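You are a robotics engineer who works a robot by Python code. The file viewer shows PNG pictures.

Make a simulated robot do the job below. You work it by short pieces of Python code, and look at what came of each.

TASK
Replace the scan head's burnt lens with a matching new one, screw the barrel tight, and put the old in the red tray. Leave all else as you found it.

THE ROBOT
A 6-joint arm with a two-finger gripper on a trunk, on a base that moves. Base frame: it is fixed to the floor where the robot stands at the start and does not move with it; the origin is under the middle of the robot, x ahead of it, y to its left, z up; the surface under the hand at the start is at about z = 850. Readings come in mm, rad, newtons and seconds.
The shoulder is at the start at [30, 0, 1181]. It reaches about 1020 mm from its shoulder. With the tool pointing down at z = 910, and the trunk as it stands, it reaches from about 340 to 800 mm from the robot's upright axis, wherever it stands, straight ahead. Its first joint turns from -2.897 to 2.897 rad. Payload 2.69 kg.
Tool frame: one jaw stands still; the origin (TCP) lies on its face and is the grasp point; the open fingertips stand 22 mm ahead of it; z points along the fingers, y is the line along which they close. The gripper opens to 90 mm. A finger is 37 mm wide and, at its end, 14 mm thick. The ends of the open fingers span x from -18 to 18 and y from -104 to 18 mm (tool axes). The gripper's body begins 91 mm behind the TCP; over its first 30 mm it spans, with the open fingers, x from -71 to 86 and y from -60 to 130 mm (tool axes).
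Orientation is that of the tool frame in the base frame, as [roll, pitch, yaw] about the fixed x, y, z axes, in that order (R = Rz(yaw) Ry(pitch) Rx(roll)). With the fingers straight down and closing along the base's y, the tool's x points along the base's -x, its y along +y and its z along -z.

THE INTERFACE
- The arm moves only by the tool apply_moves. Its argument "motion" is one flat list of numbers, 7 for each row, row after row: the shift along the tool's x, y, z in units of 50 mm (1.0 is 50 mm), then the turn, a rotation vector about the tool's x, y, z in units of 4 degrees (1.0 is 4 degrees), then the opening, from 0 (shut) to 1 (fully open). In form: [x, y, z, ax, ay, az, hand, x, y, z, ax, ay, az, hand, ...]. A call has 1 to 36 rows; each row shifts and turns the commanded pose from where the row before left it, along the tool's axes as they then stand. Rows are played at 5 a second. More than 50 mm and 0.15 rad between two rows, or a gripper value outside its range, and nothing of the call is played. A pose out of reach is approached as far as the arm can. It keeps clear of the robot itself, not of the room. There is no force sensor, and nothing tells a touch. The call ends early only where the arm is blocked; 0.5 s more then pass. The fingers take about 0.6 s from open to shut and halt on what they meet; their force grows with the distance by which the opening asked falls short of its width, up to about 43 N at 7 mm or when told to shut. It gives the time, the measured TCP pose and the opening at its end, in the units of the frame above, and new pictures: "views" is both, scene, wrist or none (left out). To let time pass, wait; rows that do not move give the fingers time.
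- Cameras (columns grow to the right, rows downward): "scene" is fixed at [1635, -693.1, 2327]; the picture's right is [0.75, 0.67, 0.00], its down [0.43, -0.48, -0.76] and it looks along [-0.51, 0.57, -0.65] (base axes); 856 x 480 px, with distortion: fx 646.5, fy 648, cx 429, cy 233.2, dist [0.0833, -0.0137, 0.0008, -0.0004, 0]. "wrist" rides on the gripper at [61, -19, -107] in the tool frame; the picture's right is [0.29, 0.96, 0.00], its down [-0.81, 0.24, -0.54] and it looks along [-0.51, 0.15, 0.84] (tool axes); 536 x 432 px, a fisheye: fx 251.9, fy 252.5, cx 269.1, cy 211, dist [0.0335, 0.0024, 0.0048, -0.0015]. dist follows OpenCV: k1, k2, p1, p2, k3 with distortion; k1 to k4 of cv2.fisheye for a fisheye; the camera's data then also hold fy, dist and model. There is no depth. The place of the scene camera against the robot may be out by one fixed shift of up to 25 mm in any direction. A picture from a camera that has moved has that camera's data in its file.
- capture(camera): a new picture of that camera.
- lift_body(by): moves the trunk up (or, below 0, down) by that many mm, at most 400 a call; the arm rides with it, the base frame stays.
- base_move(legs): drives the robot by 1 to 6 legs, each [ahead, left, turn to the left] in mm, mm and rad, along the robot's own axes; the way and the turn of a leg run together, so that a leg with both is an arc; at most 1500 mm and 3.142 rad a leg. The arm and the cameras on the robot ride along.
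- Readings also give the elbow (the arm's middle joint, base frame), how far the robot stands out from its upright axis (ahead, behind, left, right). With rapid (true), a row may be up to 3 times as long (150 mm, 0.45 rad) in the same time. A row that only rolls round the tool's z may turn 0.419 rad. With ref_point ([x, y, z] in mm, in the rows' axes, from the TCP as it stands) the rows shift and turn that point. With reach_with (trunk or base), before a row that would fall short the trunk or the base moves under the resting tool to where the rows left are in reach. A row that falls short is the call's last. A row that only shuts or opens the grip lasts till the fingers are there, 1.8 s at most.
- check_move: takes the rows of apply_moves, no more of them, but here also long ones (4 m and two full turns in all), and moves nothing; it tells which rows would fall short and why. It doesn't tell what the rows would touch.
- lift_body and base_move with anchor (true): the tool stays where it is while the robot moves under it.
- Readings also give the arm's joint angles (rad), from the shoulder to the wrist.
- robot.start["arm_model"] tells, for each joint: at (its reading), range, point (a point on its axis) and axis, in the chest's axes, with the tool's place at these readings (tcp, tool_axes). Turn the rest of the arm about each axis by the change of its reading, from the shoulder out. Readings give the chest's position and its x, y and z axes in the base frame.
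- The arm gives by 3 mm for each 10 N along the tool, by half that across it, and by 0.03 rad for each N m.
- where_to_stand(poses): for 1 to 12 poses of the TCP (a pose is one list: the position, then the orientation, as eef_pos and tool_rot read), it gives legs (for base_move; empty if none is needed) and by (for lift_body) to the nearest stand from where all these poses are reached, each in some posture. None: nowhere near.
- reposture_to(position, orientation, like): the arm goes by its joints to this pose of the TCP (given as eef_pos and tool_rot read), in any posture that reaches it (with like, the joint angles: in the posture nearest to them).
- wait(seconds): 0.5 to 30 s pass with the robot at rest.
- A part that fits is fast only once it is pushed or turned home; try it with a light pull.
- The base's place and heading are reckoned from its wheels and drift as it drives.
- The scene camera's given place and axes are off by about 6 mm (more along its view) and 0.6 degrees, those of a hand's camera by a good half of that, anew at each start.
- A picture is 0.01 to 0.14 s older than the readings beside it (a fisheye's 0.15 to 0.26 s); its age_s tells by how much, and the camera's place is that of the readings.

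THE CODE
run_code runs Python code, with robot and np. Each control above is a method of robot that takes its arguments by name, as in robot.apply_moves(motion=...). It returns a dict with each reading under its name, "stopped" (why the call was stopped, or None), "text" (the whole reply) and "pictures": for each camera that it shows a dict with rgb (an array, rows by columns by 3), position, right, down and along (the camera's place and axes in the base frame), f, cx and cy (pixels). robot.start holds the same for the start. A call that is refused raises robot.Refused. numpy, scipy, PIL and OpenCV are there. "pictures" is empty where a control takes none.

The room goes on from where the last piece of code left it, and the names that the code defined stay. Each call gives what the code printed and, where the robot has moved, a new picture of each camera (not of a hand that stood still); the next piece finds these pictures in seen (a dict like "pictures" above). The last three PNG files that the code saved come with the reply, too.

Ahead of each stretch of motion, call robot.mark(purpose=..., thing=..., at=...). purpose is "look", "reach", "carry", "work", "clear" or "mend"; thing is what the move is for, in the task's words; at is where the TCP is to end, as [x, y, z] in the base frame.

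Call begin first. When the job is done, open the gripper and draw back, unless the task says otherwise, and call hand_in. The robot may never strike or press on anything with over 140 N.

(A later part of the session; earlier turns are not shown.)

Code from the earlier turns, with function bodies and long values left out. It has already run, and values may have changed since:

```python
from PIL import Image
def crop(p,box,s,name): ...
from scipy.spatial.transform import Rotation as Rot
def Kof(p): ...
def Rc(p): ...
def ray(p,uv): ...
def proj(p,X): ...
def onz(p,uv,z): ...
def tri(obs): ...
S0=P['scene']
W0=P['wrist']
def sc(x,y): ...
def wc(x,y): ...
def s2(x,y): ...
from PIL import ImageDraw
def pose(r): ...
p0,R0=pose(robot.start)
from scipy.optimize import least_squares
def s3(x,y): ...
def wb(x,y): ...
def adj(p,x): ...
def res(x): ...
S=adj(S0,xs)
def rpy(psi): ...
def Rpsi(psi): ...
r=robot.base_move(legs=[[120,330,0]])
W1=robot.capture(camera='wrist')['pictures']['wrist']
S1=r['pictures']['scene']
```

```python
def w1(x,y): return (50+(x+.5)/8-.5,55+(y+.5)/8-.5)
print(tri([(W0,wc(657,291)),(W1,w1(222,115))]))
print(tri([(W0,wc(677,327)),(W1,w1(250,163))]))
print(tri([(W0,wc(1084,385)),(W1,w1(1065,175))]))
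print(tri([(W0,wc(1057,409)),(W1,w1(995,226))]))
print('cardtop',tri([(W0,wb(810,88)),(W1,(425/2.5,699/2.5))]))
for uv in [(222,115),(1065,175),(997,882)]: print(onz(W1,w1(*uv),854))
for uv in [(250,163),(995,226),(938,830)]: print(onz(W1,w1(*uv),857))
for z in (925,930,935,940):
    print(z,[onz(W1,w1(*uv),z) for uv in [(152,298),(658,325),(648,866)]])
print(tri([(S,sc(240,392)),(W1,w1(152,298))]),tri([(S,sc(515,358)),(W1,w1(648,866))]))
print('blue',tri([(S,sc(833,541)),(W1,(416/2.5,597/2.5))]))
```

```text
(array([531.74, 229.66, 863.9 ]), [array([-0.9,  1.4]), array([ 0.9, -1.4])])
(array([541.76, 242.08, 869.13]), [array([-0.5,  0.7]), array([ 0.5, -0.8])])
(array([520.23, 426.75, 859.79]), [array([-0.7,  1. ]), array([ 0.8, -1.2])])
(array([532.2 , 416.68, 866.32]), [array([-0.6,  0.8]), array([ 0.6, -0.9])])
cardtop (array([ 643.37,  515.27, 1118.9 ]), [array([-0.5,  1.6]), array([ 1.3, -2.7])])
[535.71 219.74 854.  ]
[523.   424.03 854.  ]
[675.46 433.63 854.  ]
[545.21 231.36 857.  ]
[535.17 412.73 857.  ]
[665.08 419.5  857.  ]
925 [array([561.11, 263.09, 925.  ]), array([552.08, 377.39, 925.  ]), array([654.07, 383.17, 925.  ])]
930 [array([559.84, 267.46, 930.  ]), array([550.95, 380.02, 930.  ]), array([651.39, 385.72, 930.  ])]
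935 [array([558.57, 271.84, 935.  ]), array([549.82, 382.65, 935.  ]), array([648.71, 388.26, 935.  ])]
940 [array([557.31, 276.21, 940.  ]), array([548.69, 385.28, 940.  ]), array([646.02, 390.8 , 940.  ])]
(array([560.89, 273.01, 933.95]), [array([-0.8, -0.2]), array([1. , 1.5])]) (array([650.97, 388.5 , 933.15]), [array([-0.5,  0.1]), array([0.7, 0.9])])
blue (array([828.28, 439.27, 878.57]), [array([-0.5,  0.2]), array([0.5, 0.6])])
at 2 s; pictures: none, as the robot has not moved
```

```python
cmd={'p':np.array(r['eef_pos'],float),'R':Rot.from_euler('xyz',r['tool_rot']).as_matrix(),'h':1.0}
def psi_of(R): return np.degrees(np.arctan2(R[1,1],R[0,1]))
def ydir(psi): return np.array([np.cos(np.radians(psi)),np.sin(np.radians(psi)),0])
def rows_from(poses):
    p,R=cmd['p'],cmd['R'];rows=[]
    for q,Q,h in poses:
        d=R.T@(q-p)/50; w=np.degrees(Rot.from_matrix(R.T@Q).as_rotvec())/4
        rows.append(list(d)+list(w)+[float(np.clip(h,0,1))]);p,R=q,Q
    return rows
def flat(rows): return [float(x) for r_ in rows for x in r_]
views=[]
last=r
def play(poses,views_='both',check=False):
    global last
    rows=rows_from(poses)
    if check: return robot.check_move(motion=flat(rows))['text']
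    for i in range(0,len(rows),36):
        fin=i+36>=len(rows)
        last=robot.apply_moves(motion=flat(rows[i:i+36]),views=views_ if fin else 'none')
        q,Q,h=poses[min(i+36,len(rows))-1];cmd.update(p=q,R=Q,h=h)
        if last['stopped']: print('STOPPED',last['text']);break
    p,R=pose(last)
    print('t',last['clock'],'pos',p,'err',p-cmd['p'],'psi %.1f'%psi_of(R),'roterr',np.degrees(Rot.from_matrix(R@cmd['R'].T).as_rotvec()),'gap',last['finger_gap'],'q',last['joint angles'])
    return last
def snap():
    c=robot.capture(camera='wrist');w=c['pictures']['wrist'];w['pose']=pose(last);views.append(w);return w
from scipy.interpolate import PchipInterpolator
def path(wps,v=40,w=8.0,ease=True):
    # wps: list of (pos,psi,hand), first = present; smooth path, rows within v mm and w deg
    A=np.array([list(p)+[s,h] for p,s,h in wps],float)
    seg=np.maximum(np.maximum(np.linalg.norm(np.diff(A[:,:3],axis=0),axis=1)/v,abs(np.diff(A[:,3]))/w),1e-3)
    t=np.r_[0,np.cumsum(seg)];f=PchipInterpolator(t,A)
    tt=np.linspace(0,t[-1],600);B=f(tt)
    c=np.r_[0,np.cumsum(np.maximum(np.maximum(np.linalg.norm(np.diff(B[:,:3],axis=0),axis=1)/v,abs(np.diff(B[:,3]))/w),1e-6))]
    if ease:
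        n=int(np.ceil(c[-1]+1.0));st=np.ones(n)
        if n>=3: st[0]=st[-1]=.5
    else:
        n=int(np.ceil(c[-1]));st=np.ones(n)
    u=np.cumsum(st)/st.sum()*c[-1]
    B=f(np.interp(u,c,tt))
    return [(b[:3].copy(),Rpsi(b[3]),b[4]) for b in B]
W1['pose']=pose(r);W0['pose']=(p0,R0)
C=np.array([603.6,330,0.])
cur_psi=psi_of(cmd['R'])
A_=C+ydir(30)*42+[0,0,1085]
ps=path([(cmd['p'],cur_psi,1),(np.array([580,450,1125]),65,1),(A_,30,1)])
print(len(ps),play(ps,check=True))
robot.mark(purpose='reach',thing='barrel',at=list(C+ydir(-78)*30+[0,0,965]))
play(ps,'scene');W2=snap();S2=last['pictures']['scene']
crop(W2,(100,40,340,260),5,'a.png');crop(S2,(360,110,520,310),5,'b.png')
```

```text
9 every row is in reach
t 5.2 pos [ 639.6  351.2 1085.7] err [-0.37  0.2   0.7 ] psi 30.4 roterr [-0.12 -0.03  0.38] gap 89.8 q [-0.049, 0.36, 0.0, 1.946, -0.002, 0.833, 1.089]
at 5 s; pictures: scene, wrist, a.png, b.png
```

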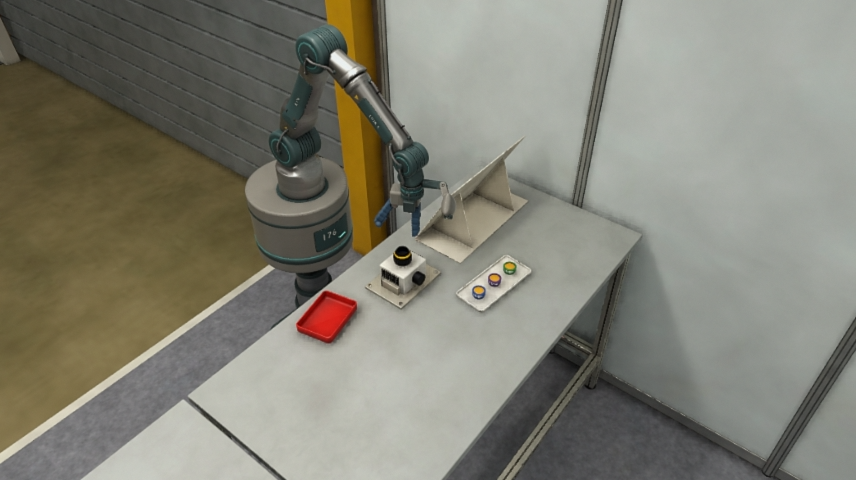

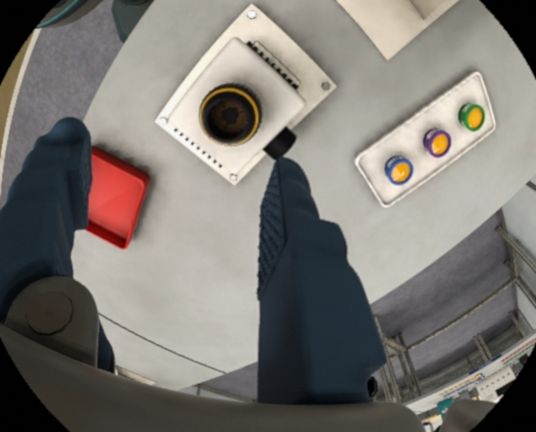

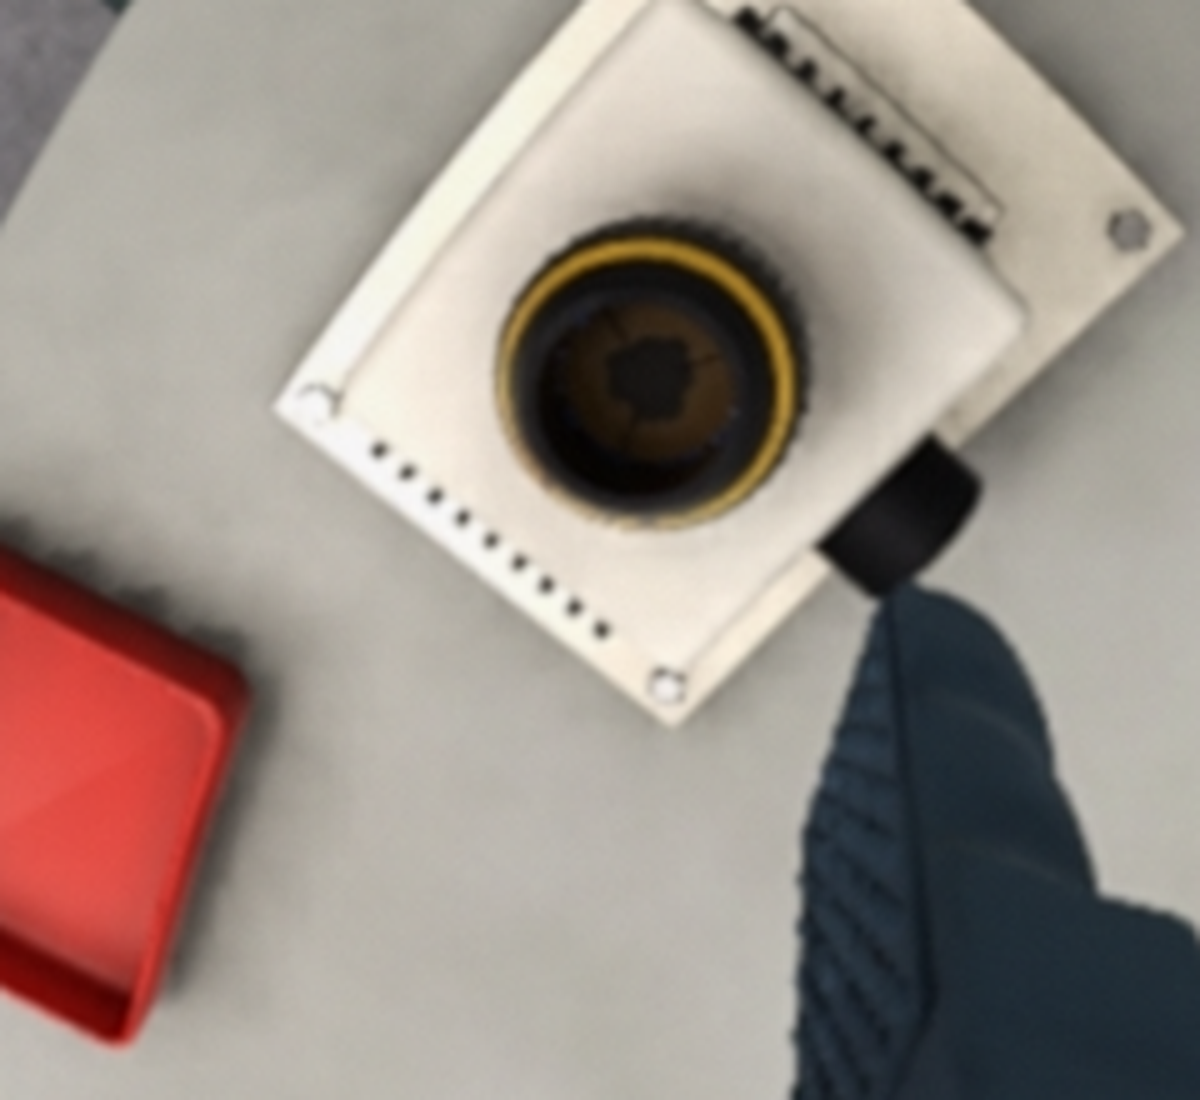

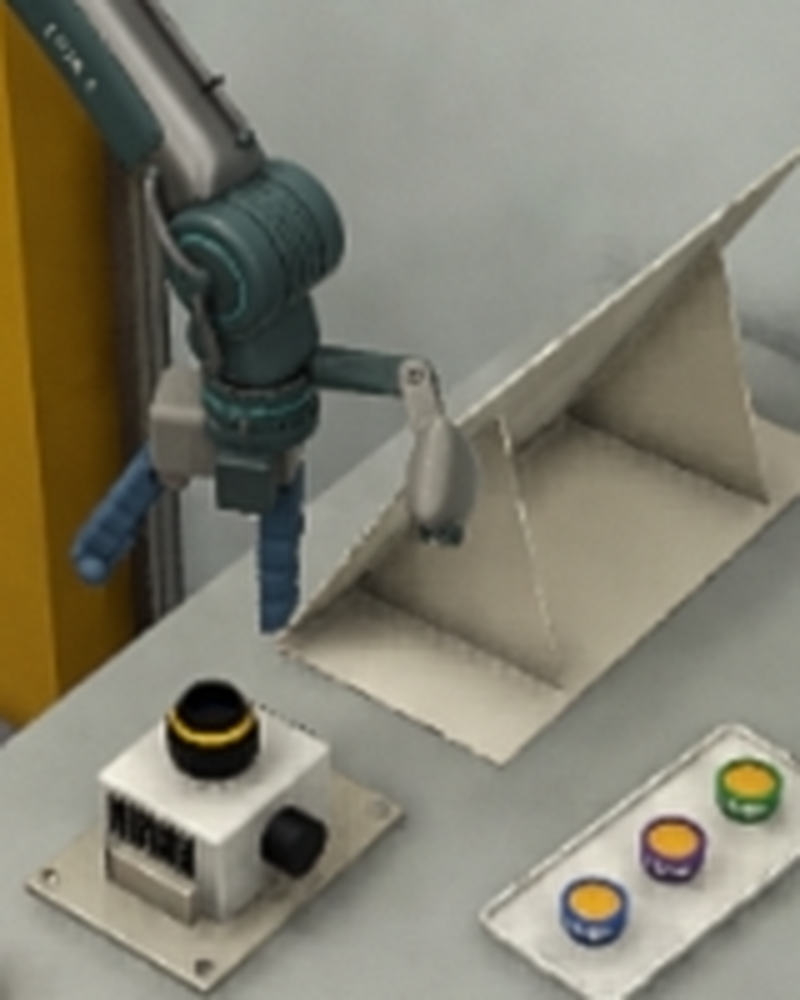

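```python
def w2(x,y): return (100+(x+.5)/5-.5,40+(y+.5)/5-.5)
print(tri([(W1,w1(995,226)),(W2,(252.5,16))]))
print(tri([(W1,w1(938,830)),(W2,w2(1129,228))]))
print(tri([(W1,w1(250,163)),(W2,w2(317,403))]))
print(tri([(W1,w1(648,866)),(W2,w2(1030,320))]))
for z in (960,970,980):
    print(z,[onz(W2,w2(*uv),z) for uv in [(648,247),(787,385),(503,380),(648,526)]])
# scene camera in tool frame
def intool(p,ps_):
    t,R=ps_;q=dict(p);q['position']=R.T@(p['position']-t)
    for k in('right','down','along'): q[k]=R.T@p[k]
    return q
Sa=intool(S,W1['pose']);Sb=intool(S,W2['pose'])
def sa(x,y): return (390+(x+.5)/8-.5,70+(y+.5)/8-.5)
def sb(x,y): return (360+(x+.5)/5-.5,110+(y+.5)/5-.5)
print('pivot',tri([(Sa,sa(540,292)),(Sb,sb(416,375))]))
print('blob c',tri([(Sa,sa(630,408)),(Sb,sb(445,478))]))
print('blob lens',tri([(Sa,sa(672,480)),(Sb,sb(442,535))]))
print('fixed tip',tri([(Sa,sa(402,822)),(Sb,sb(272,632))]))
print('moving tip',tri([(Sa,sa(228,878)),(Sb,sb(92,572))]))
crop(W2,(190,75,275,155),12,'a.png')
crop(W2,(350,60,510,215),7,'b.png')
```

```text
(array([533.8 , 421.39, 878.11]), [array([0.6, 1.3]), array([-1.9, -0.3])])
(array([652.08, 429.19, 885.65]), [array([0.1, 0.3]), array([-0.5, -0.1])])
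(array([541.81, 253.84, 882.99]), [array([0.7, 0.7]), array([-1.3,  0.1])])
(array([640.81, 396.31, 950.45]), [array([0.1, 0.3]), array([-0.4, -0.1])])
960 [array([582.63, 355.75, 960.  ]), array([618.42, 355.69, 960.  ]), array([580.09, 318.92, 960.  ]), array([619.49, 317.39, 960.  ])]
970 [array([583.06, 357.45, 970.  ]), array([617.3 , 357.39, 970.  ]), array([580.62, 322.2 , 970.  ]), array([618.33, 320.74, 970.  ])]
980 [array([583.48, 359.15, 980.  ]), array([616.19, 359.09, 980.  ]), array([581.16, 325.49, 980.  ]), array([617.17, 324.09, 980.  ])]
pivot (array([  -5.23,   88.1 , -174.79]), [array([0.4, 1. ]), array([ 0.3, -1.1])])
blob c (array([ -33.76,  110.56, -126.5 ]), [array([0.3, 0.7]), array([ 0.2, -0.8])])
blob lens (array([ -54.25,  113.05, -101.82]), [array([0.3, 0.6]), array([ 0.2, -0.6])])
fixed tip (array([-11.31,   4.36,  24.92]), [array([0.3, 0.6]), array([ 0.2, -0.6])])
moving tip (array([ -17.08, -103.78,   -8.2 ]), [array([0.3, 0.7]), array([ 0.2, -0.7])])
at 5 s; pictures: a.png, b.png
```

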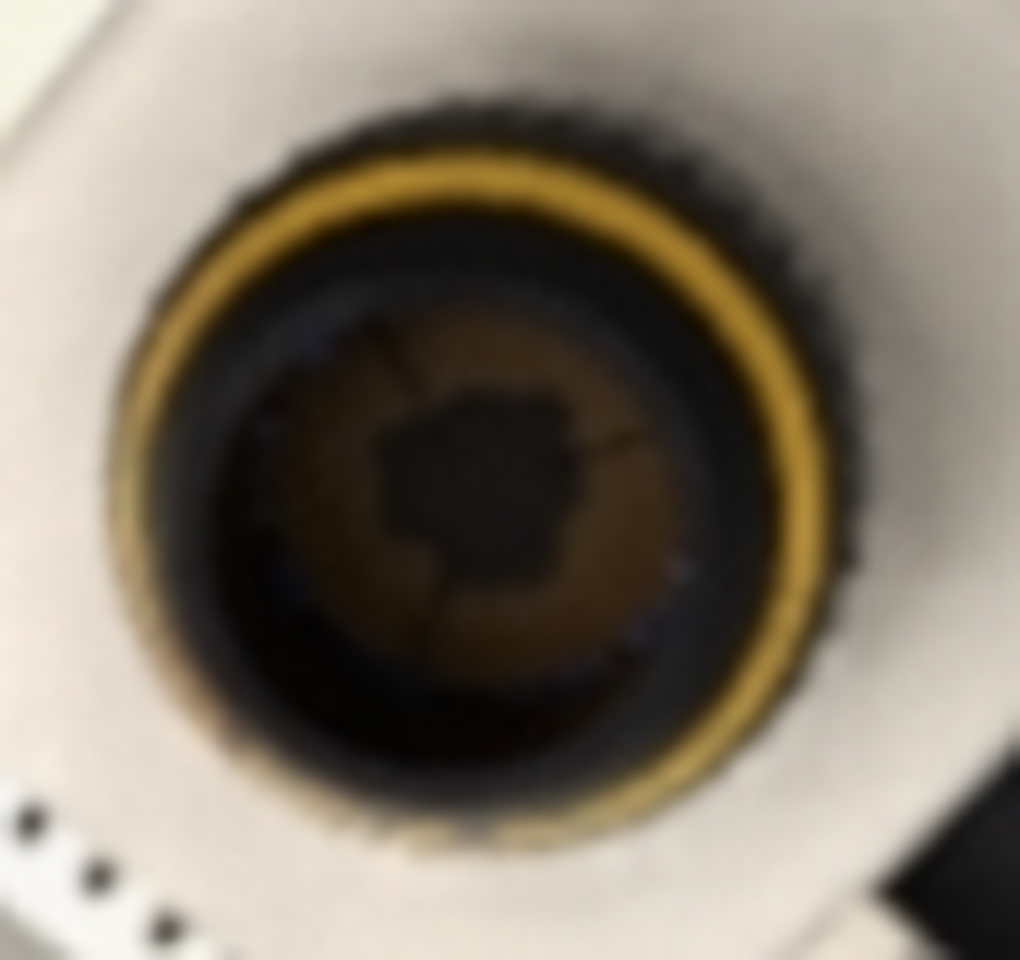

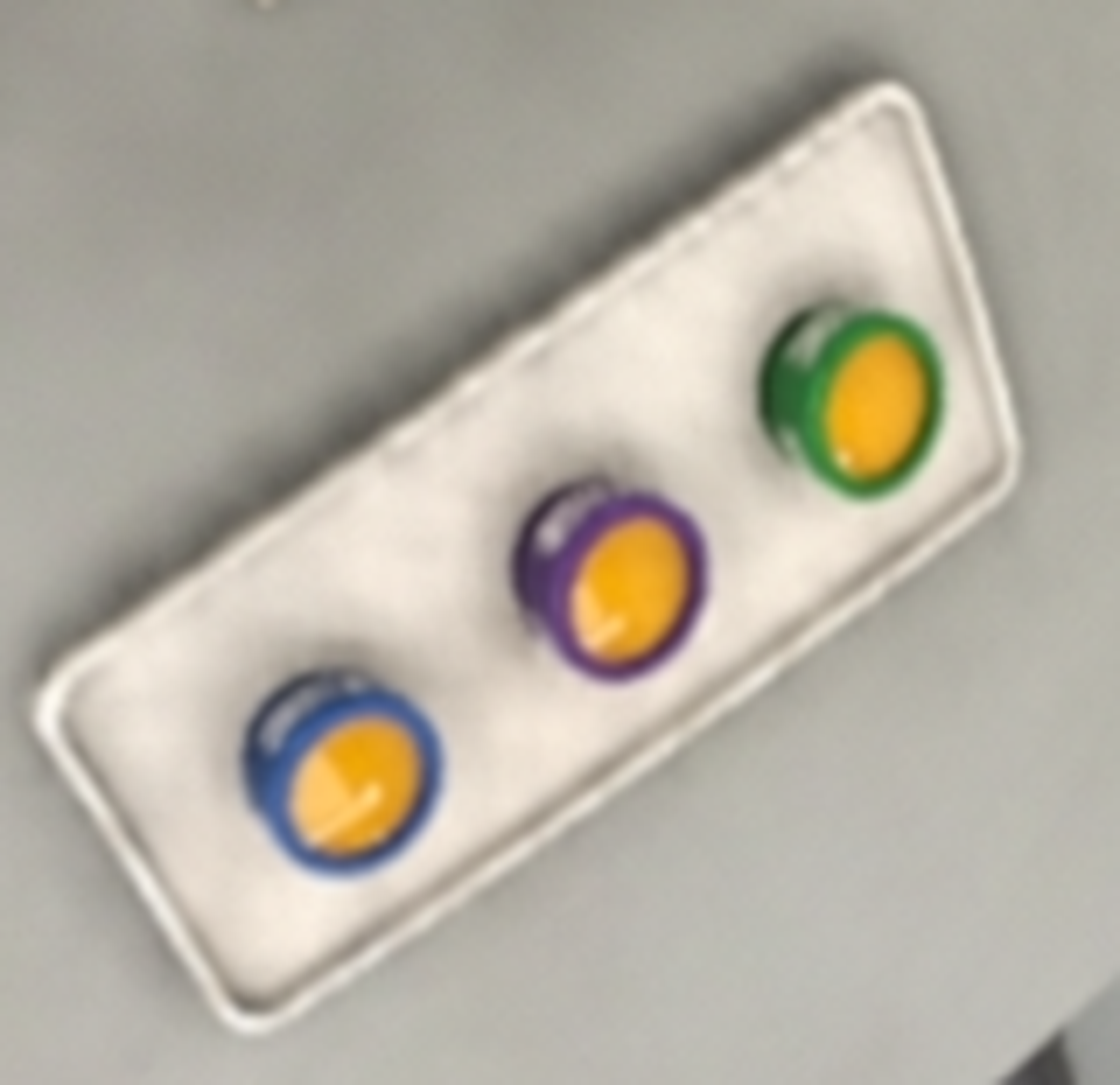

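```python
C=np.array([602,335,0.])
wp=[(cmd['p'],30,1)]+[(C+ydir(s)*40+[0,0,z],s,1) for s,z in [(3,1074),(-24,1063),(-51,1051),(-78,1040)]]
ps=path(wp)
print(len(ps),play(ps,check=True))
play(ps,'scene');W3=snap();S3=last['pictures']['scene']
crop(W3,(0,0,536,432),2.5,'a.png');crop(S3,(330,130,490,320),5,'b.png')
```

```text
15 every row is in reach
t 8.6 pos [ 609.1  295.1 1041.2] err [-1.22 -0.77  1.2 ] psi -77.9 roterr [0.02 0.06 0.09] gap 89.8 q [0.072, 0.379, 0.0, 2.072, 0.0, 0.691, 2.855]
at 9 s; pictures: scene, wrist, a.png, b.png
```

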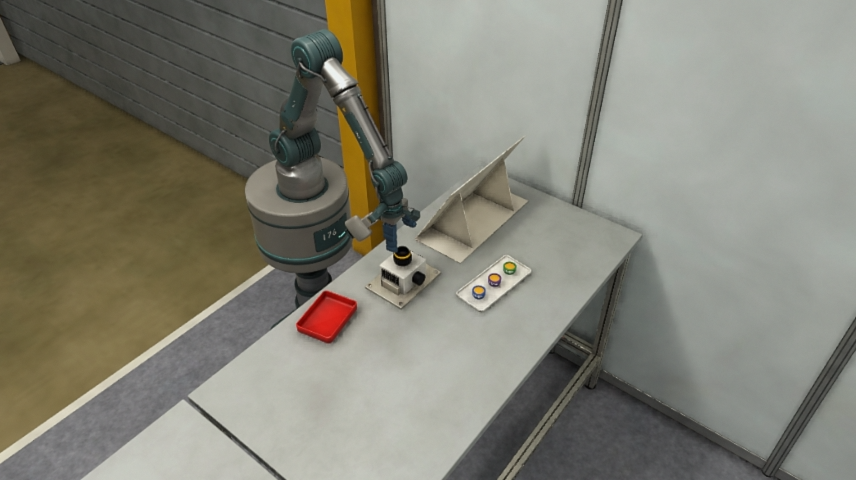

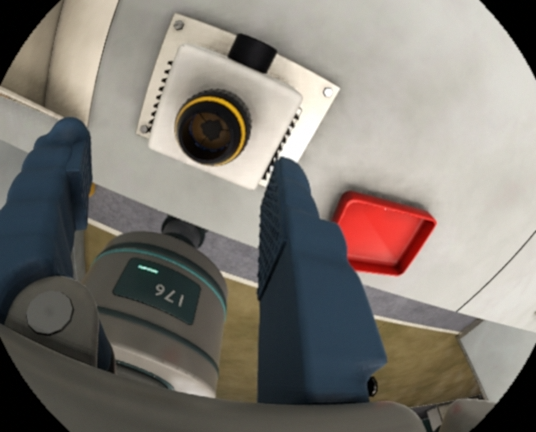

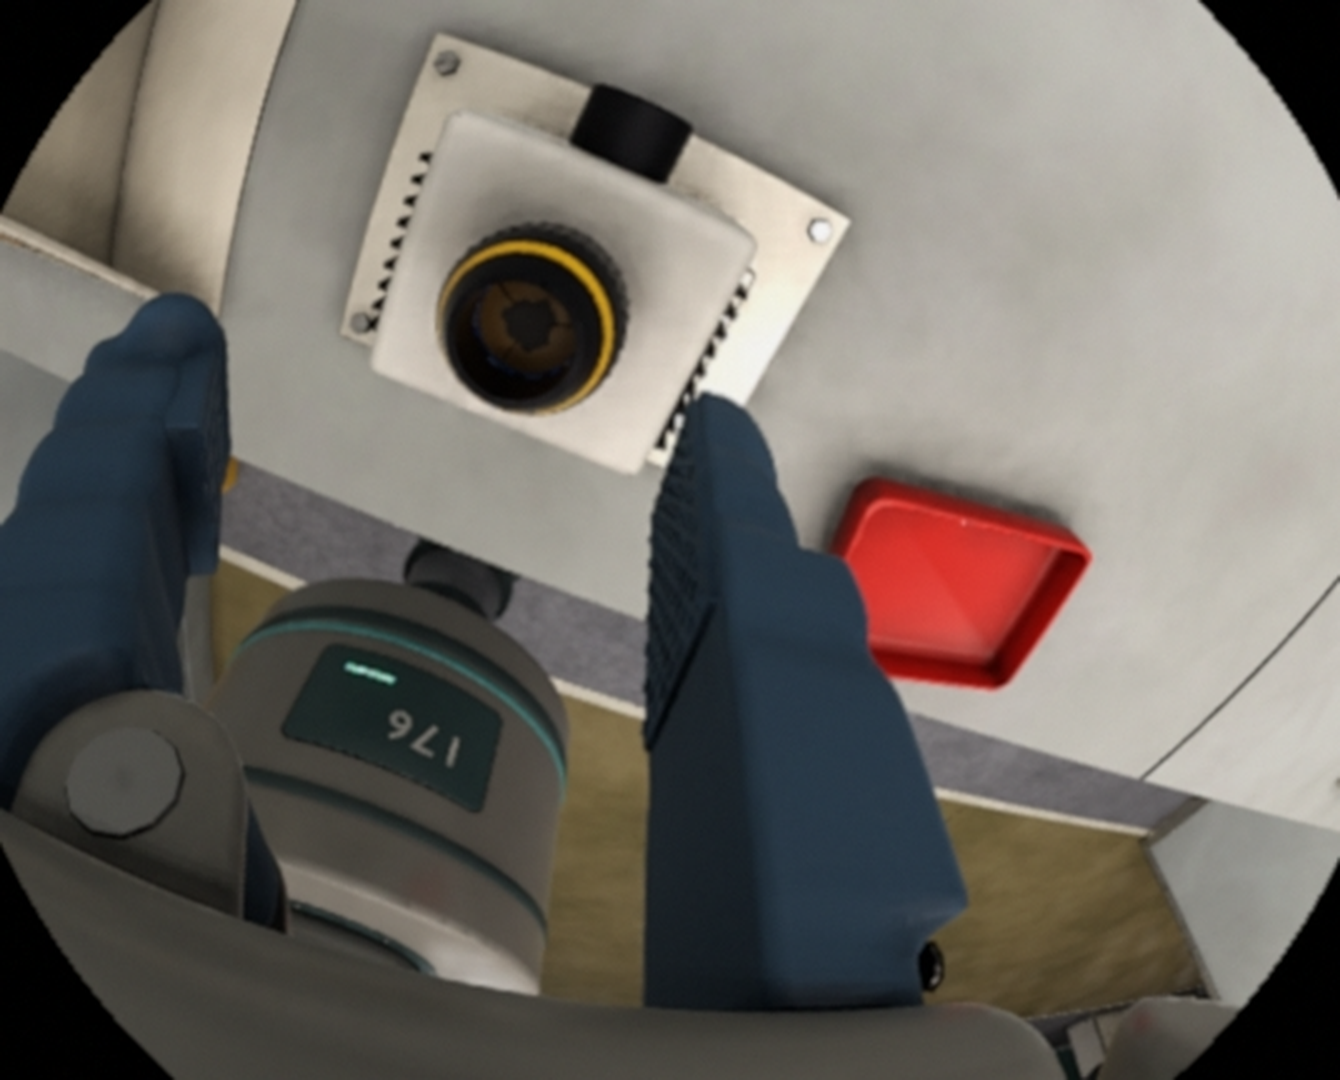

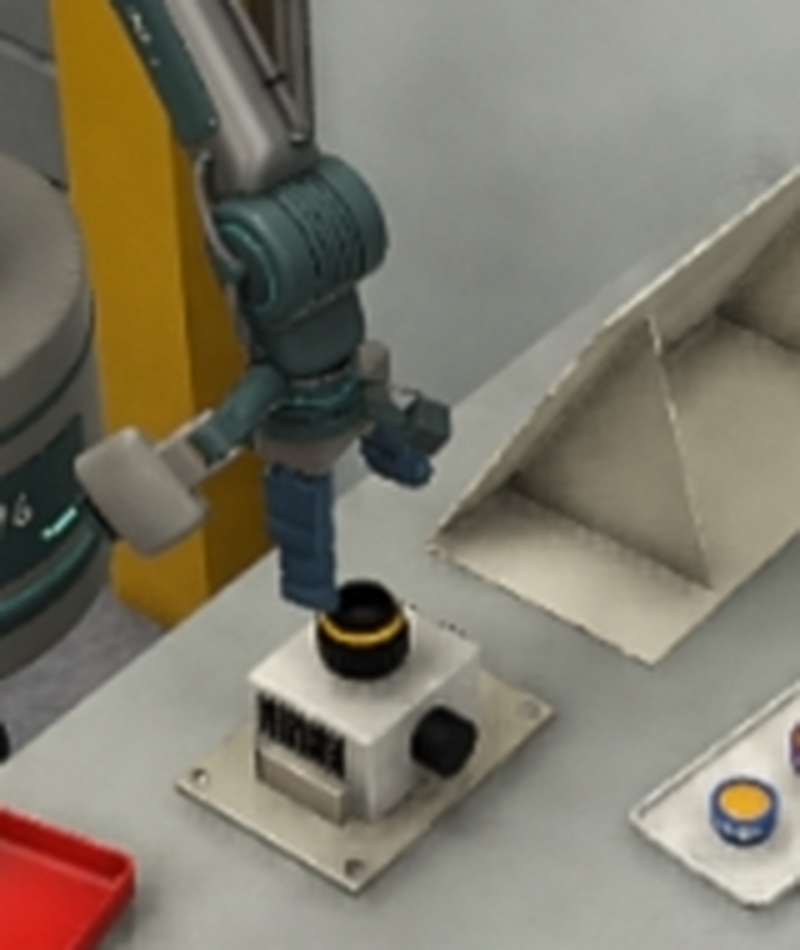

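```python
crop(W3,(125,0,350,200),5.5,'a.png')
crop(W2,(145,0,345,195),6,'b.png')
crop(W1,(135,195,195,260),12,'c.png')
```

```text
at 9 s; pictures: a.png, b.png, c.png
```

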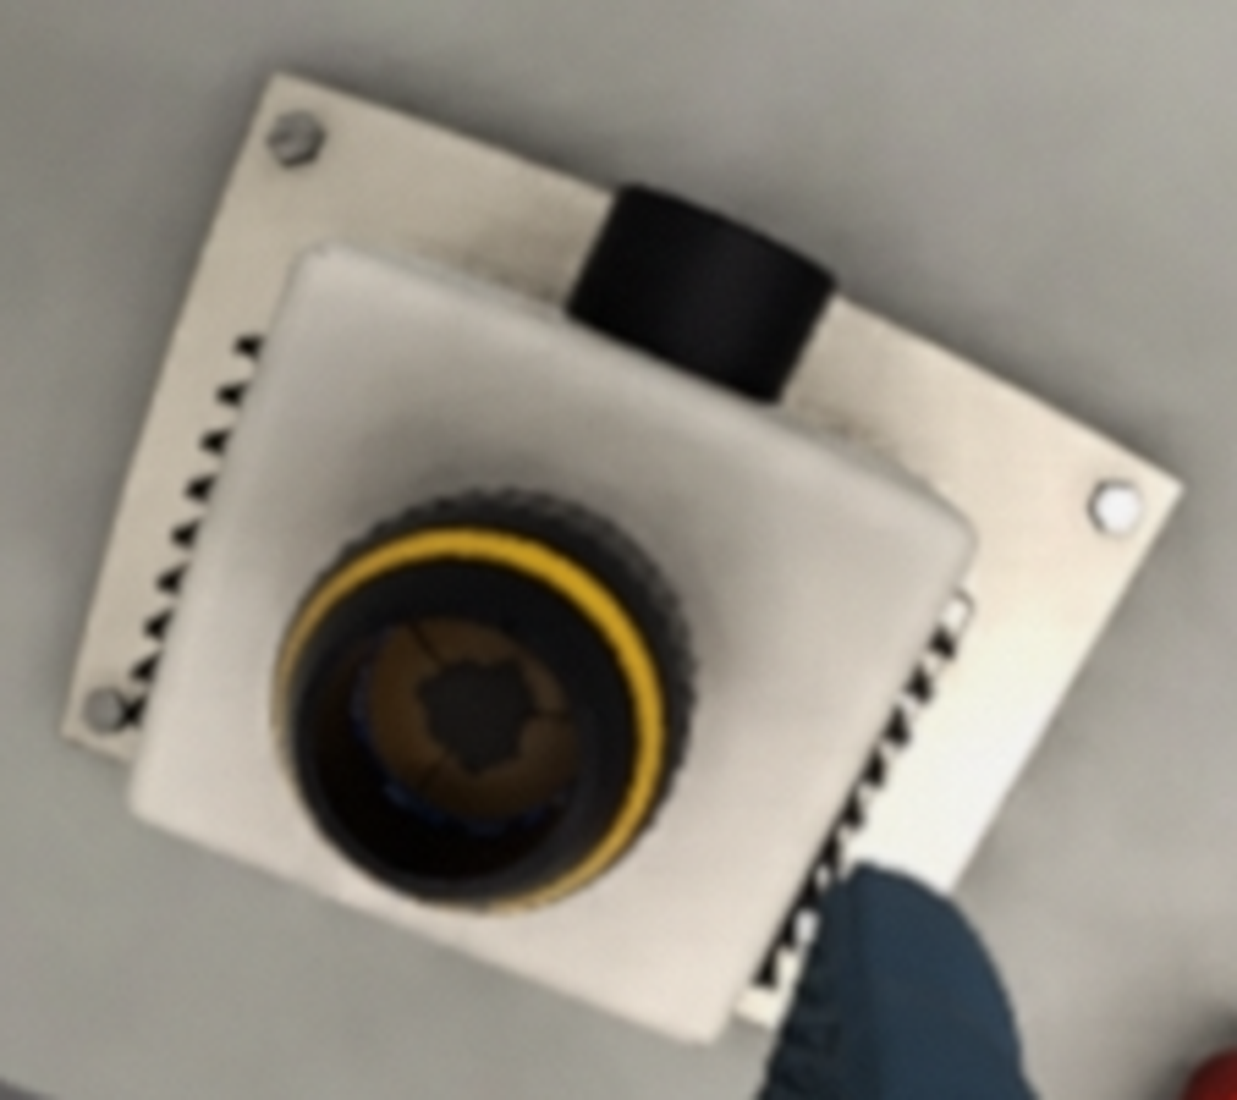

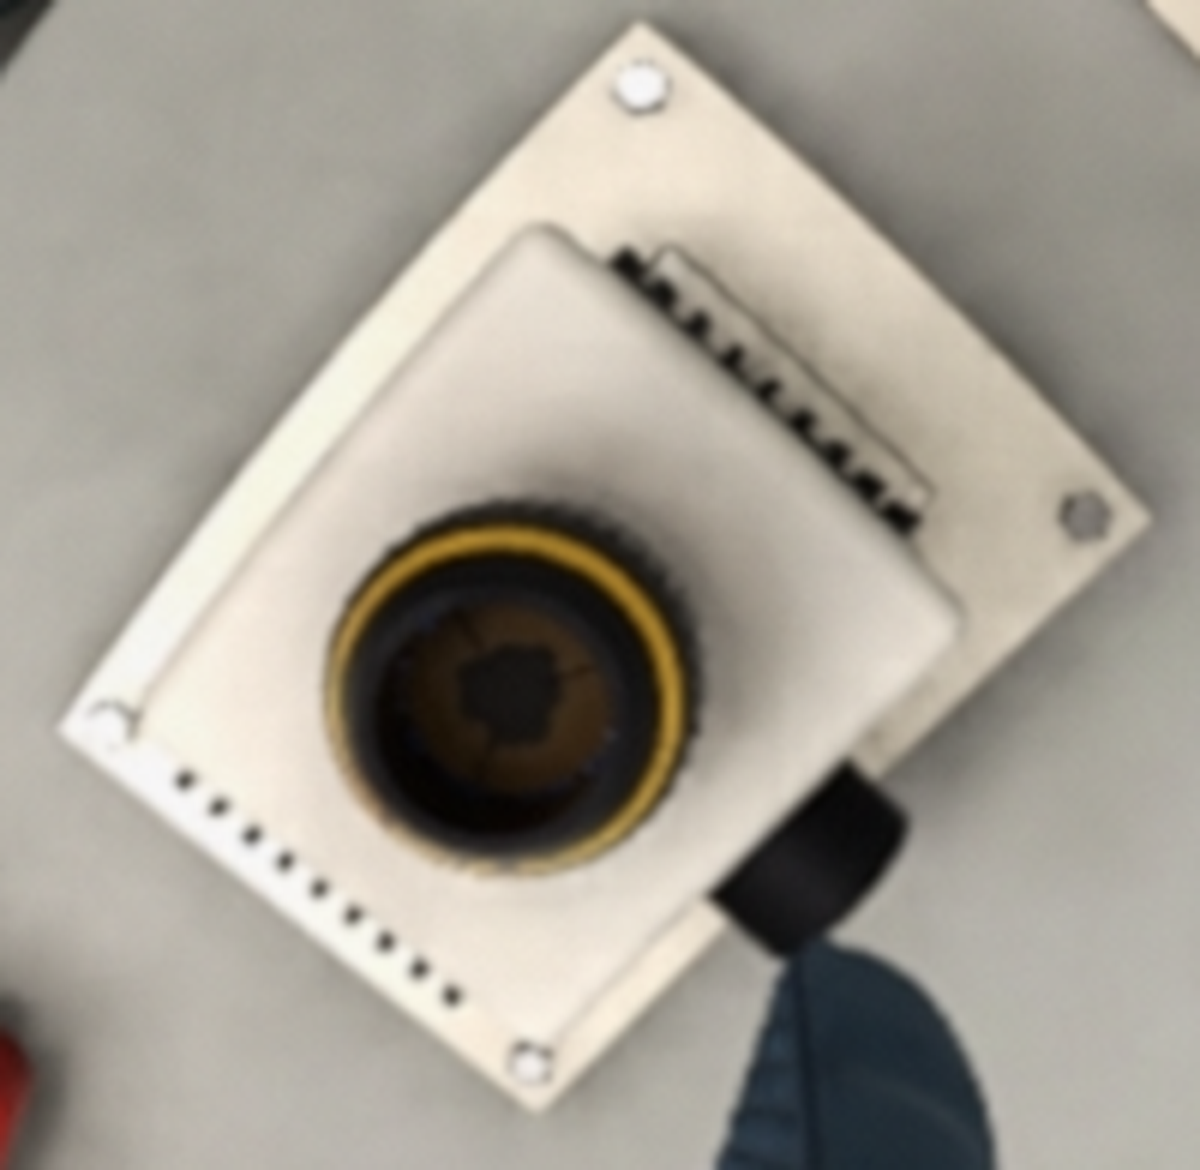

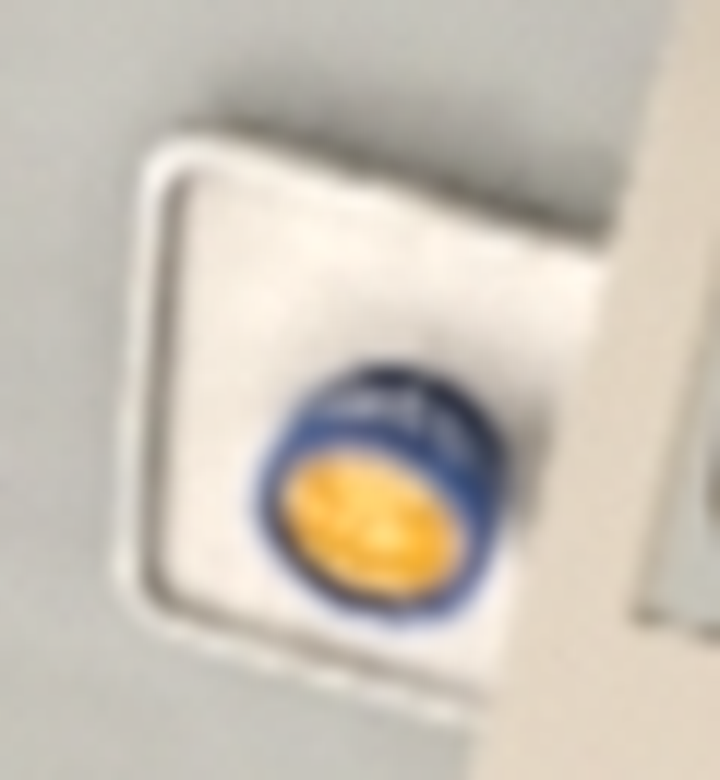

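```python
def px(x0,y0,s): return lambda x,y:(x0+(x+.5)/s-.5,y0+(y+.5)/s-.5)
a2=px(145,0,6);a3=px(125,0,5.5)
obs=[(W1,'cNR',w1(222,115)),(W1,'cNL',w1(1065,175)),(W1,'cFL',w1(997,882)),(W1,'bNR',w1(250,163)),(W1,'bNL',w1(995,226)),(W1,'bFL',w1(938,830)),
(W2,'cNL',a2(640,17)),(W2,'bNL',a2(640,87)),(W2,'cFL',a2(1153,518)),(W2,'bFL',a2(1085,515)),(W2,'cNR',a2(55,730)),(W2,'bNR',a2(112,727)),(W2,'cFR',a2(537,1116)),(W2,'bFR',a2(530,1063)),
(W3,'cFL',a3(275,68)),(W3,'bFL',a3(295,140)),(W3,'cFR',a3(1184,485)),(W3,'bFR',a3(1115,507)),(W3,'cNL',a3(62,738)),(W3,'bNL',a3(106,709)),
(W2,'burn',a2(508,692)),(W3,'burn',a3(478,712)),(W1,'blue',px(135,195,12)(372,525)),(W2,'blue',px(350,60,7)(355,785))]
for W in (W0,W1,W2,W3):
    q=intool(W,W['pose']);print(q['position'],q['along'],q['right'],W['age_s'])
def fix(W,x=None):
    if x is None: x=HE
    t,R=W['pose'];q=dict(W);D=R@Rot.from_rotvec(x[3:6]).as_matrix()@R.T
    q['position']=W['position']+R@x[:3]
    for k in('right','down','along'): q[k]=D@W[k]
    return q
def BA(obs,sp=3.5,sr=0.006,pr=True):
    names=sorted({o[1] for o in obs})
    X0=np.array([tri([(o[0],np.array(o[2])) for o in obs if o[1]==n])[0] for n in names])
    ws=[]
    for o in obs:
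        if not any(o[0] is w for w in ws): ws.append(o[0])
    def res(x):
        X=dict(zip(names,x[6:6+3*len(names)].reshape(-1,3)));E=x[6+3*len(names):].reshape(-1,6);r=[]
        F=[fix(w,x[:6]+e) for w,e in zip(ws,E)]
        for W,n,uv in obs: r+=list((proj(F[[w is W for w in ws].index(True)],X[n])-uv)/0.4)
        for g in 'cb':
            zs=[X[n][2] for n in names if n[0]==g and n[1] in 'NF']
            r+=list((np.array(zs)-np.mean(zs))/1.0)
        return np.r_[r,x[:3]/sp,x[3:6]/sr,(E/np.array([.4]*3+[.0015]*3)).ravel()]
    s=least_squares(res,np.r_[np.zeros(6),X0.ravel(),np.zeros(6*len(ws))],x_scale='jac')
    cov=np.linalg.inv(s.jac.T@s.jac);sd=np.sqrt(np.diag(cov))
    X=dict(zip(names,s.x[6:6+3*len(names)].reshape(-1,3)))
    if pr:
        print('HE',s.x[:3],np.degrees(s.x[3:6]),'sd',sd[:3],np.degrees(sd[3:6]),'cost',s.cost)
        for i,n in enumerate(names): print(n,X[n],sd[6+3*i:9+3*i])
        print('px res',s.fun[:2*len(obs)]*.4)
        print(s.x[6+3*len(names):].reshape(-1,6)*np.array([1,1,1,57.3,57.3,57.3]))
    return s.x[:6],X
HE,X=BA(obs)
```

```text
[  62.08  -19.87 -106.84] [-0.51  0.16  0.84] [ 0.29  0.96 -0.  ] 0.241
[  61.14  -18.58 -107.13] [-0.51  0.15  0.84] [0.29 0.96 0.  ] 0.232
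[  61.56  -18.45 -106.61] [-0.51  0.15  0.84] [ 0.28  0.96 -0.  ] 0.244
[  63.53  -19.77 -106.55] [-0.51  0.15  0.84] [0.29 0.96 0.  ] 0.251
HE [-5.    2.32  0.01] [-0.43  0.19 -0.11] sd [1.3  0.86 3.5 ] [0.14 0.2  0.24] cost 7.8697809332649875
bFL [662.25 430.01 869.09] [0.81 0.77 4.05]
bFR [671.85 255.55 869.04] [1.01 1.1  4.17]
bNL [537.46 423.11 868.91] [0.6  0.62 4.01]
bNR [547.58 247.82 868.4 ] [0.84 1.14 4.15]
blue [824.21 443.9  882.45] [2.41 1.37 4.65]
burn [604.8  338.97 968.24] [0.51 0.51 4.18]
cFL [673.61 442.26 863.92] [0.88 0.84 4.06]
cFR [683.56 244.92 864.93] [1.09 1.19 4.18]
cNL [525.48 433.34 864.83] [0.64 0.66 4.02]
cNR [537.51 236.25 864.88] [0.89 1.21 4.16]
px res [-0.05 -0.27  0.06 -0.01 -0.23 -0.07 -0.13  0.3   0.21  0.24  0.2  -0.09
 -0.29  0.01  0.2   0.08  0.34  0.21 -0.19  0.19  0.21  0.1  -0.16 -0.21
 -0.06 -0.29 -0.12 -0.16 -0.14  0.25 -0.1  -0.09  0.19 -0.09  0.09 -0.12
 -0.09 -0.28  0.14  0.44 -0.06  0.   -0.02 -0.04 -0.01 -0.15  0.09  0.06]
[[-0.01  0.06  0.05 -0.01  0.01  0.  ]
 [-0.05 -0.02  0.05 -0.02  0.01  0.04]
 [-0.01 -0.   -0.1  -0.   -0.01 -0.05]]
at 9 s; pictures: none, as the robot has not moved
```

```python
c=robot.capture(camera='wrist');print(c['text']);print({k:v for k,v in c['pictures']['wrist'].items() if k!='rgb'})
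def overlay(W,curves,box,s,name,gam=1.0):
    rgb=(255*(W['rgb']/255.)**gam).astype(np.uint8)
    im=Image.fromarray(rgb).crop(box);im=im.resize((int(im.width*s),int(im.height*s)),Image.BICUBIC);d=ImageDraw.Draw(im)
    for pts,col in curves:
        u=(proj(W,pts).reshape(-1,2)+.5-np.array(box[:2]))*s
        for a in u: d.ellipse([a[0]-1.2,a[1]-1.2,a[0]+1.2,a[1]+1.2],fill=col)
    im.save(name);return im
def circ(c,r,z,n=72):
    a=np.linspace(0,2*np.pi,n,endpoint=False);return np.c_[c[0]+r*np.cos(a),c[1]+r*np.sin(a),np.full(n,z)]
def line(a,b,n=20): return np.linspace(a,b,n)
T1=intool(fix(W1),W1['pose']);T1n=intool(W1,W1['pose'])
T1['rgb']=T1n['rgb']=W3['rgb']
fc=np.r_[line([-18,0,22],[18,0,22]),line([18,0,22],[18,0,-60]),line([-18,0,22],[-18,0,-60]),line([18,0,22],[18,14,22]),line([-18,0,0],[18,0,0])]
overlay(T1,[(fc,'red')],(230,130,400,330),5,'a.png',.6)
overlay(T1n,[(fc,'red')],(230,130,400,330),5,'b.png',.6)
```

```text
taken
{'position': array([ 667.2,  327.7, 1147.7]), 'right': array([ 0.48, -0.88, -0.  ]), 'down': array([-0.74, -0.41,  0.54]), 'along': array([-0.47, -0.26, -0.84]), 'f': 251.9, 'cx': 269.1, 'cy': 211.0, 'fy': 252.5, 'dist': array([ 0.03,  0.  ,  0.  , -0.  ]), 'model': 'fisheye', 'age_s': 0.251}
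at 9 s; pictures: a.png, b.png
```

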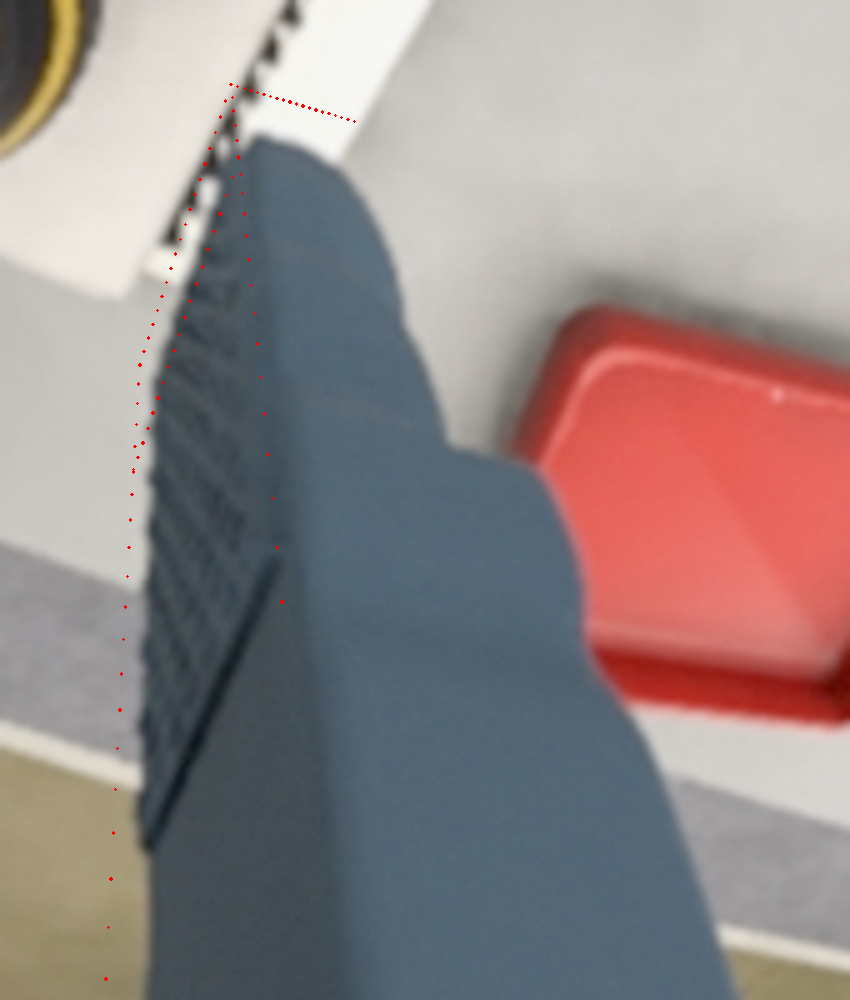

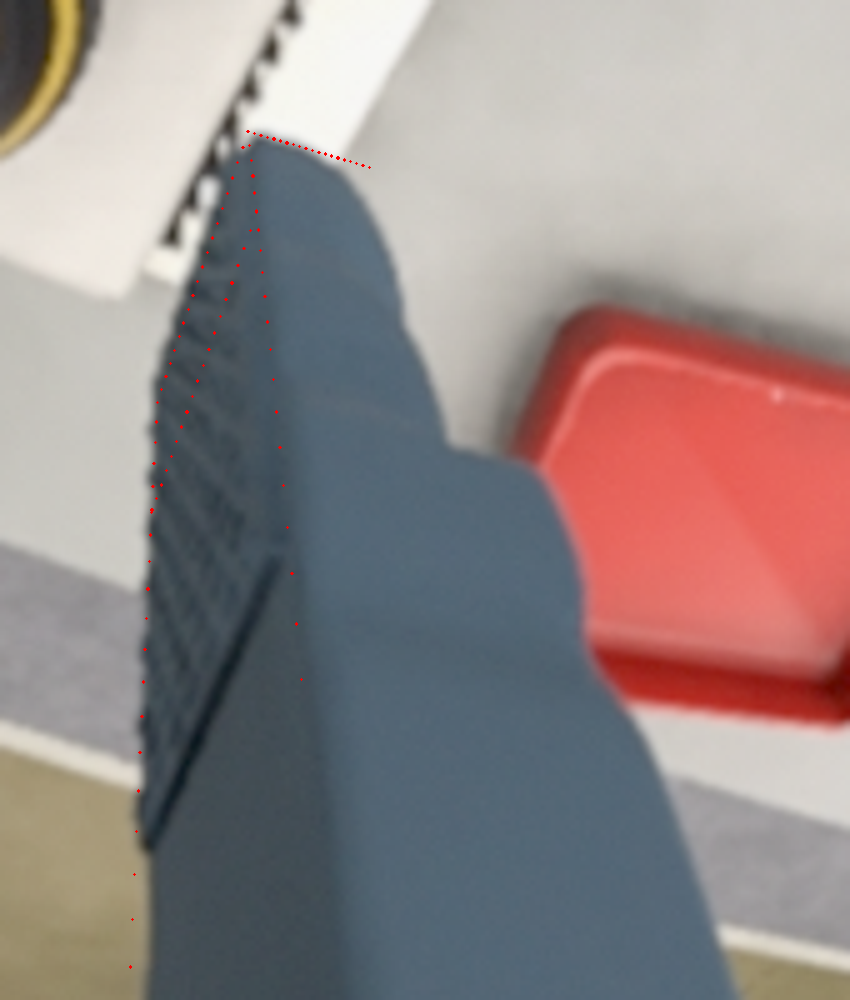

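```python
print(W3['position'],W3['along'],last['eef_pos'],last['tool_rot'])
# nominal mount in tool frame (mean of the views)
Rm=Rc(intool(W1,W1['pose']));print(np.round(Rm,4).tolist(),np.round(Rc(intool(W0,W0['pose'])),4).tolist())
al=np.array([-0.511,0.154,0.8455]);al/=np.linalg.norm(al);ri=np.cross(al,[0,0,1]);ri/=np.linalg.norm(ri);dn=np.cross(al,ri)
Rm=np.array([ri,dn,al]);tm=np.array([61.3,-18.6,-107.]);print(Rm)
def campose(W):
    U,_,Vt=np.linalg.svd(Rc(W).T@Rm);R=U@Vt
    return W['position']-R@tm,R
for W in (W0,W1,W2,W3):
    t,R=campose(W);print(t,t-W['pose'][0],np.degrees(Rot.from_matrix(R@W['pose'][1].T).as_rotvec()))
    W['pose']=(t,R)
TN=dict(W1);TN.update(position=tm,right=Rm[0],down=Rm[1],along=Rm[2],pose=(np.zeros(3),np.eye(3)))
crop((255*(W3['rgb']/255.)**.6).astype(np.uint8),(250,150,310,310),7,'a.png')
```

```text
[ 667.2  327.7 1147.7] [-0.47 -0.26 -0.84] [609.1, 295.1, 1041.2] [-3.141, 0.001, 0.211]
[[0.2875, 0.9578, 0.0002], [-0.8088, 0.243, -0.5355], [-0.5129, 0.1537, 0.8446]] [[0.2898, 0.957, -0.0008], [-0.8082, 0.2443, -0.5359], [-0.5126, 0.1561, 0.8442]]
[[ 0.29  0.96 -0.  ]
 [-0.81  0.24 -0.53]
 [-0.51  0.15  0.85]]
[ 416.62  240.98 1144.81] [-0.58 -1.02  0.01] [ 0.09 -0.12  0.08]
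[ 539.49  568.29 1146.15] [ 0.39 -0.01  0.25] [ 0.02 -0.11 -0.06]
[ 639.69  351.16 1085.49] [ 0.09 -0.04 -0.21] [-0.08 -0.15 -0.24]
[ 610.56  296.61 1041.03] [ 1.46  1.51 -0.17] [-0.05  0.26  0.01]
at 9 s; pictures: a.png
```

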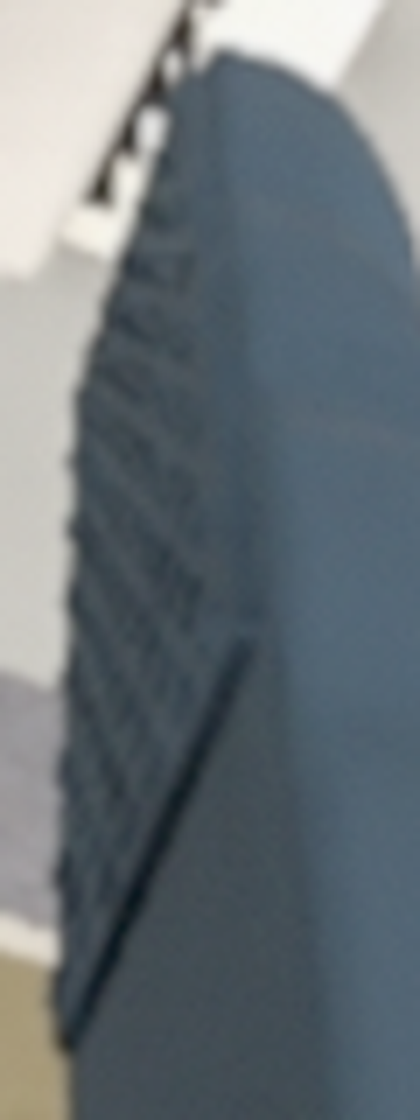

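```python
fp=px(250,150,7)
pad=[(1,0,fp(212,50)),(-1,0,fp(80,372)),(1,1,fp(250,630)),(-1,1,fp(60,1045))]
def BA(obs,sp=2.5,sr=0.005,pr=True,spad=1.0):
    names=sorted({o[1] for o in obs})
    X0=np.array([tri([(o[0],np.array(o[2])) for o in obs if o[1]==n])[0] for n in names])
    ws=[]
    for o in obs:
        if not any(o[0] is w for w in ws): ws.append(o[0])
    N=len(names)
    def res(x):
        X=dict(zip(names,x[6:6+3*N].reshape(-1,3)));E=x[6+3*N:-3].reshape(-1,6);r=[]
        F=[]
        for w,e in zip(ws,E):
            f=fix(w,x[:6]);t=w['pose'][0];D=Rot.from_rotvec(e[3:]).as_matrix()
            f['position']=t+e[:3]+D@(f['position']-t)
            for k in('right','down','along'): f[k]=D@f[k]
            F.append(f)
        for W,n,uv in obs: r+=list((proj(F[[w is W for w in ws].index(True)],X[n])-uv)/0.35)
        T=fix(TN,x[:6]);w_,zt,zr=x[-3:]
        for sx,k,uv in pad: r+=list((proj(T,[sx*w_,0,zr if k else zt])-uv)/spad)
        for g in 'cb':
            zs=[X[n][2] for n in names if n[0]==g and n[1] in 'NF']
            r+=list((np.array(zs)-np.mean(zs))/1.0)
        return np.r_[r,x[:3]/sp,x[3:6]/sr,(E/np.array([.7]*3+[.0025]*3)).ravel(),(w_-18)/.7,(zt-22)/1.]
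    s=least_squares(res,np.r_[np.zeros(6),X0.ravel(),np.zeros(6*len(ws)),18,22,-40],x_scale='jac')
    cov=np.linalg.inv(s.jac.T@s.jac);sd=np.sqrt(np.diag(cov))
    X=dict(zip(names,s.x[6:6+3*N].reshape(-1,3)))
    if pr:
        print('HE',s.x[:3],np.degrees(s.x[3:6]),'sd',sd[:3],np.degrees(sd[3:6]),'cost',s.cost,'pad',s.x[-3:],s.fun[2*len(obs):2*len(obs)+8]*spad)
        for i,n in enumerate(names): print(n,X[n],sd[6+3*i:9+3*i])
        print('px rms',np.std(s.fun[:2*len(obs)]*.35))
        print(s.x[6+3*N:-3].reshape(-1,6)*np.array([1,1,1,57.3,57.3,57.3]))
    for w,e in zip(ws,s.x[6+3*N:-3].reshape(-1,6)): w['E']=e
    return s.x[:6],X
HE,X=BA(obs)
def cal(w):
    f=fix(w);e=w.get('E')
    if e is not None:
        t=w['pose'][0];D=Rot.from_rotvec(e[3:]).as_matrix()
        f['position']=t+e[:3]+D@(f['position']-t)
        for k in('right','down','along'): f[k]=D@f[k]
    return f
def yellow(W,box):
    im=W['rgb'].astype(float);x0,y0,x1,y1=box
    m=(im[...,0]-im[...,2]>70)&(im[...,0]>110)&(im[...,1]>0.6*im[...,0])
    v,u=np.nonzero(m[y0:y1,x0:x1]);return np.c_[u+x0,v+y0].astype(float)
Y=[(cal(W1),yellow(W1,(70,105,110,160))),(cal(W2),yellow(W2,(195,80,270,150))),(cal(W3),yellow(W3,(170,88,255,170)))]
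def cres(x,Y):
    r=[]
    for W,uv in Y:
        c=proj(W,circ(x[:2],x[3],x[2],360));r+=list(np.min(np.linalg.norm(uv[:,None]-c[None],axis=2),axis=1))
    return np.array(r)
s=least_squares(cres,[604,338,970,26],args=(Y,));print('ring',s.x,np.sqrt(np.mean(s.fun**2)),[len(y[1]) for y in Y])
```

```text
HE [-3.86  0.06  2.13] [-0.52  0.02 -0.25] sd [0.84 0.45 1.57] [0.13 0.16 0.22] cost 28.738302651767285 pad [ 15.15  21.67 -47.46] [-2.74 -0.77  0.17  0.42  0.44 -1.24 -0.06  1.19]
bFL [661.01 430.08 869.75] [0.82 0.76 2.45]
bFR [671.05 257.08 869.56] [0.91 1.19 2.65]
bNL [537.25 422.97 869.48] [0.7  0.67 2.43]
bNR [547.68 249.29 868.81] [0.9  1.2  2.63]
blue [821.66 444.25 883.48] [2.41 1.25 3.44]
burn [604.06 339.81 967.06] [0.57 0.61 2.04]
cFL [672.26 442.27 864.52] [0.89 0.81 2.49]
cFR [682.7  246.59 865.59] [0.99 1.29 2.7 ]
cNL [525.36 433.06 865.49] [0.73 0.7  2.46]
cNR [537.75 237.95 865.55] [0.95 1.27 2.66]
px rms 0.18189807757170906
[[ 0.04  0.26 -0.33  0.05  0.05  0.  ]
 [ 0.72  0.65 -0.26  0.1  -0.08 -0.07]
 [-0.76 -0.91  0.59 -0.02  0.01  0.11]]
ring [604.37 339.94 978.72  24.03] 1.0139941635389995 [146, 302, 436]
at 9 s; pictures: none, as the robot has not moved
```

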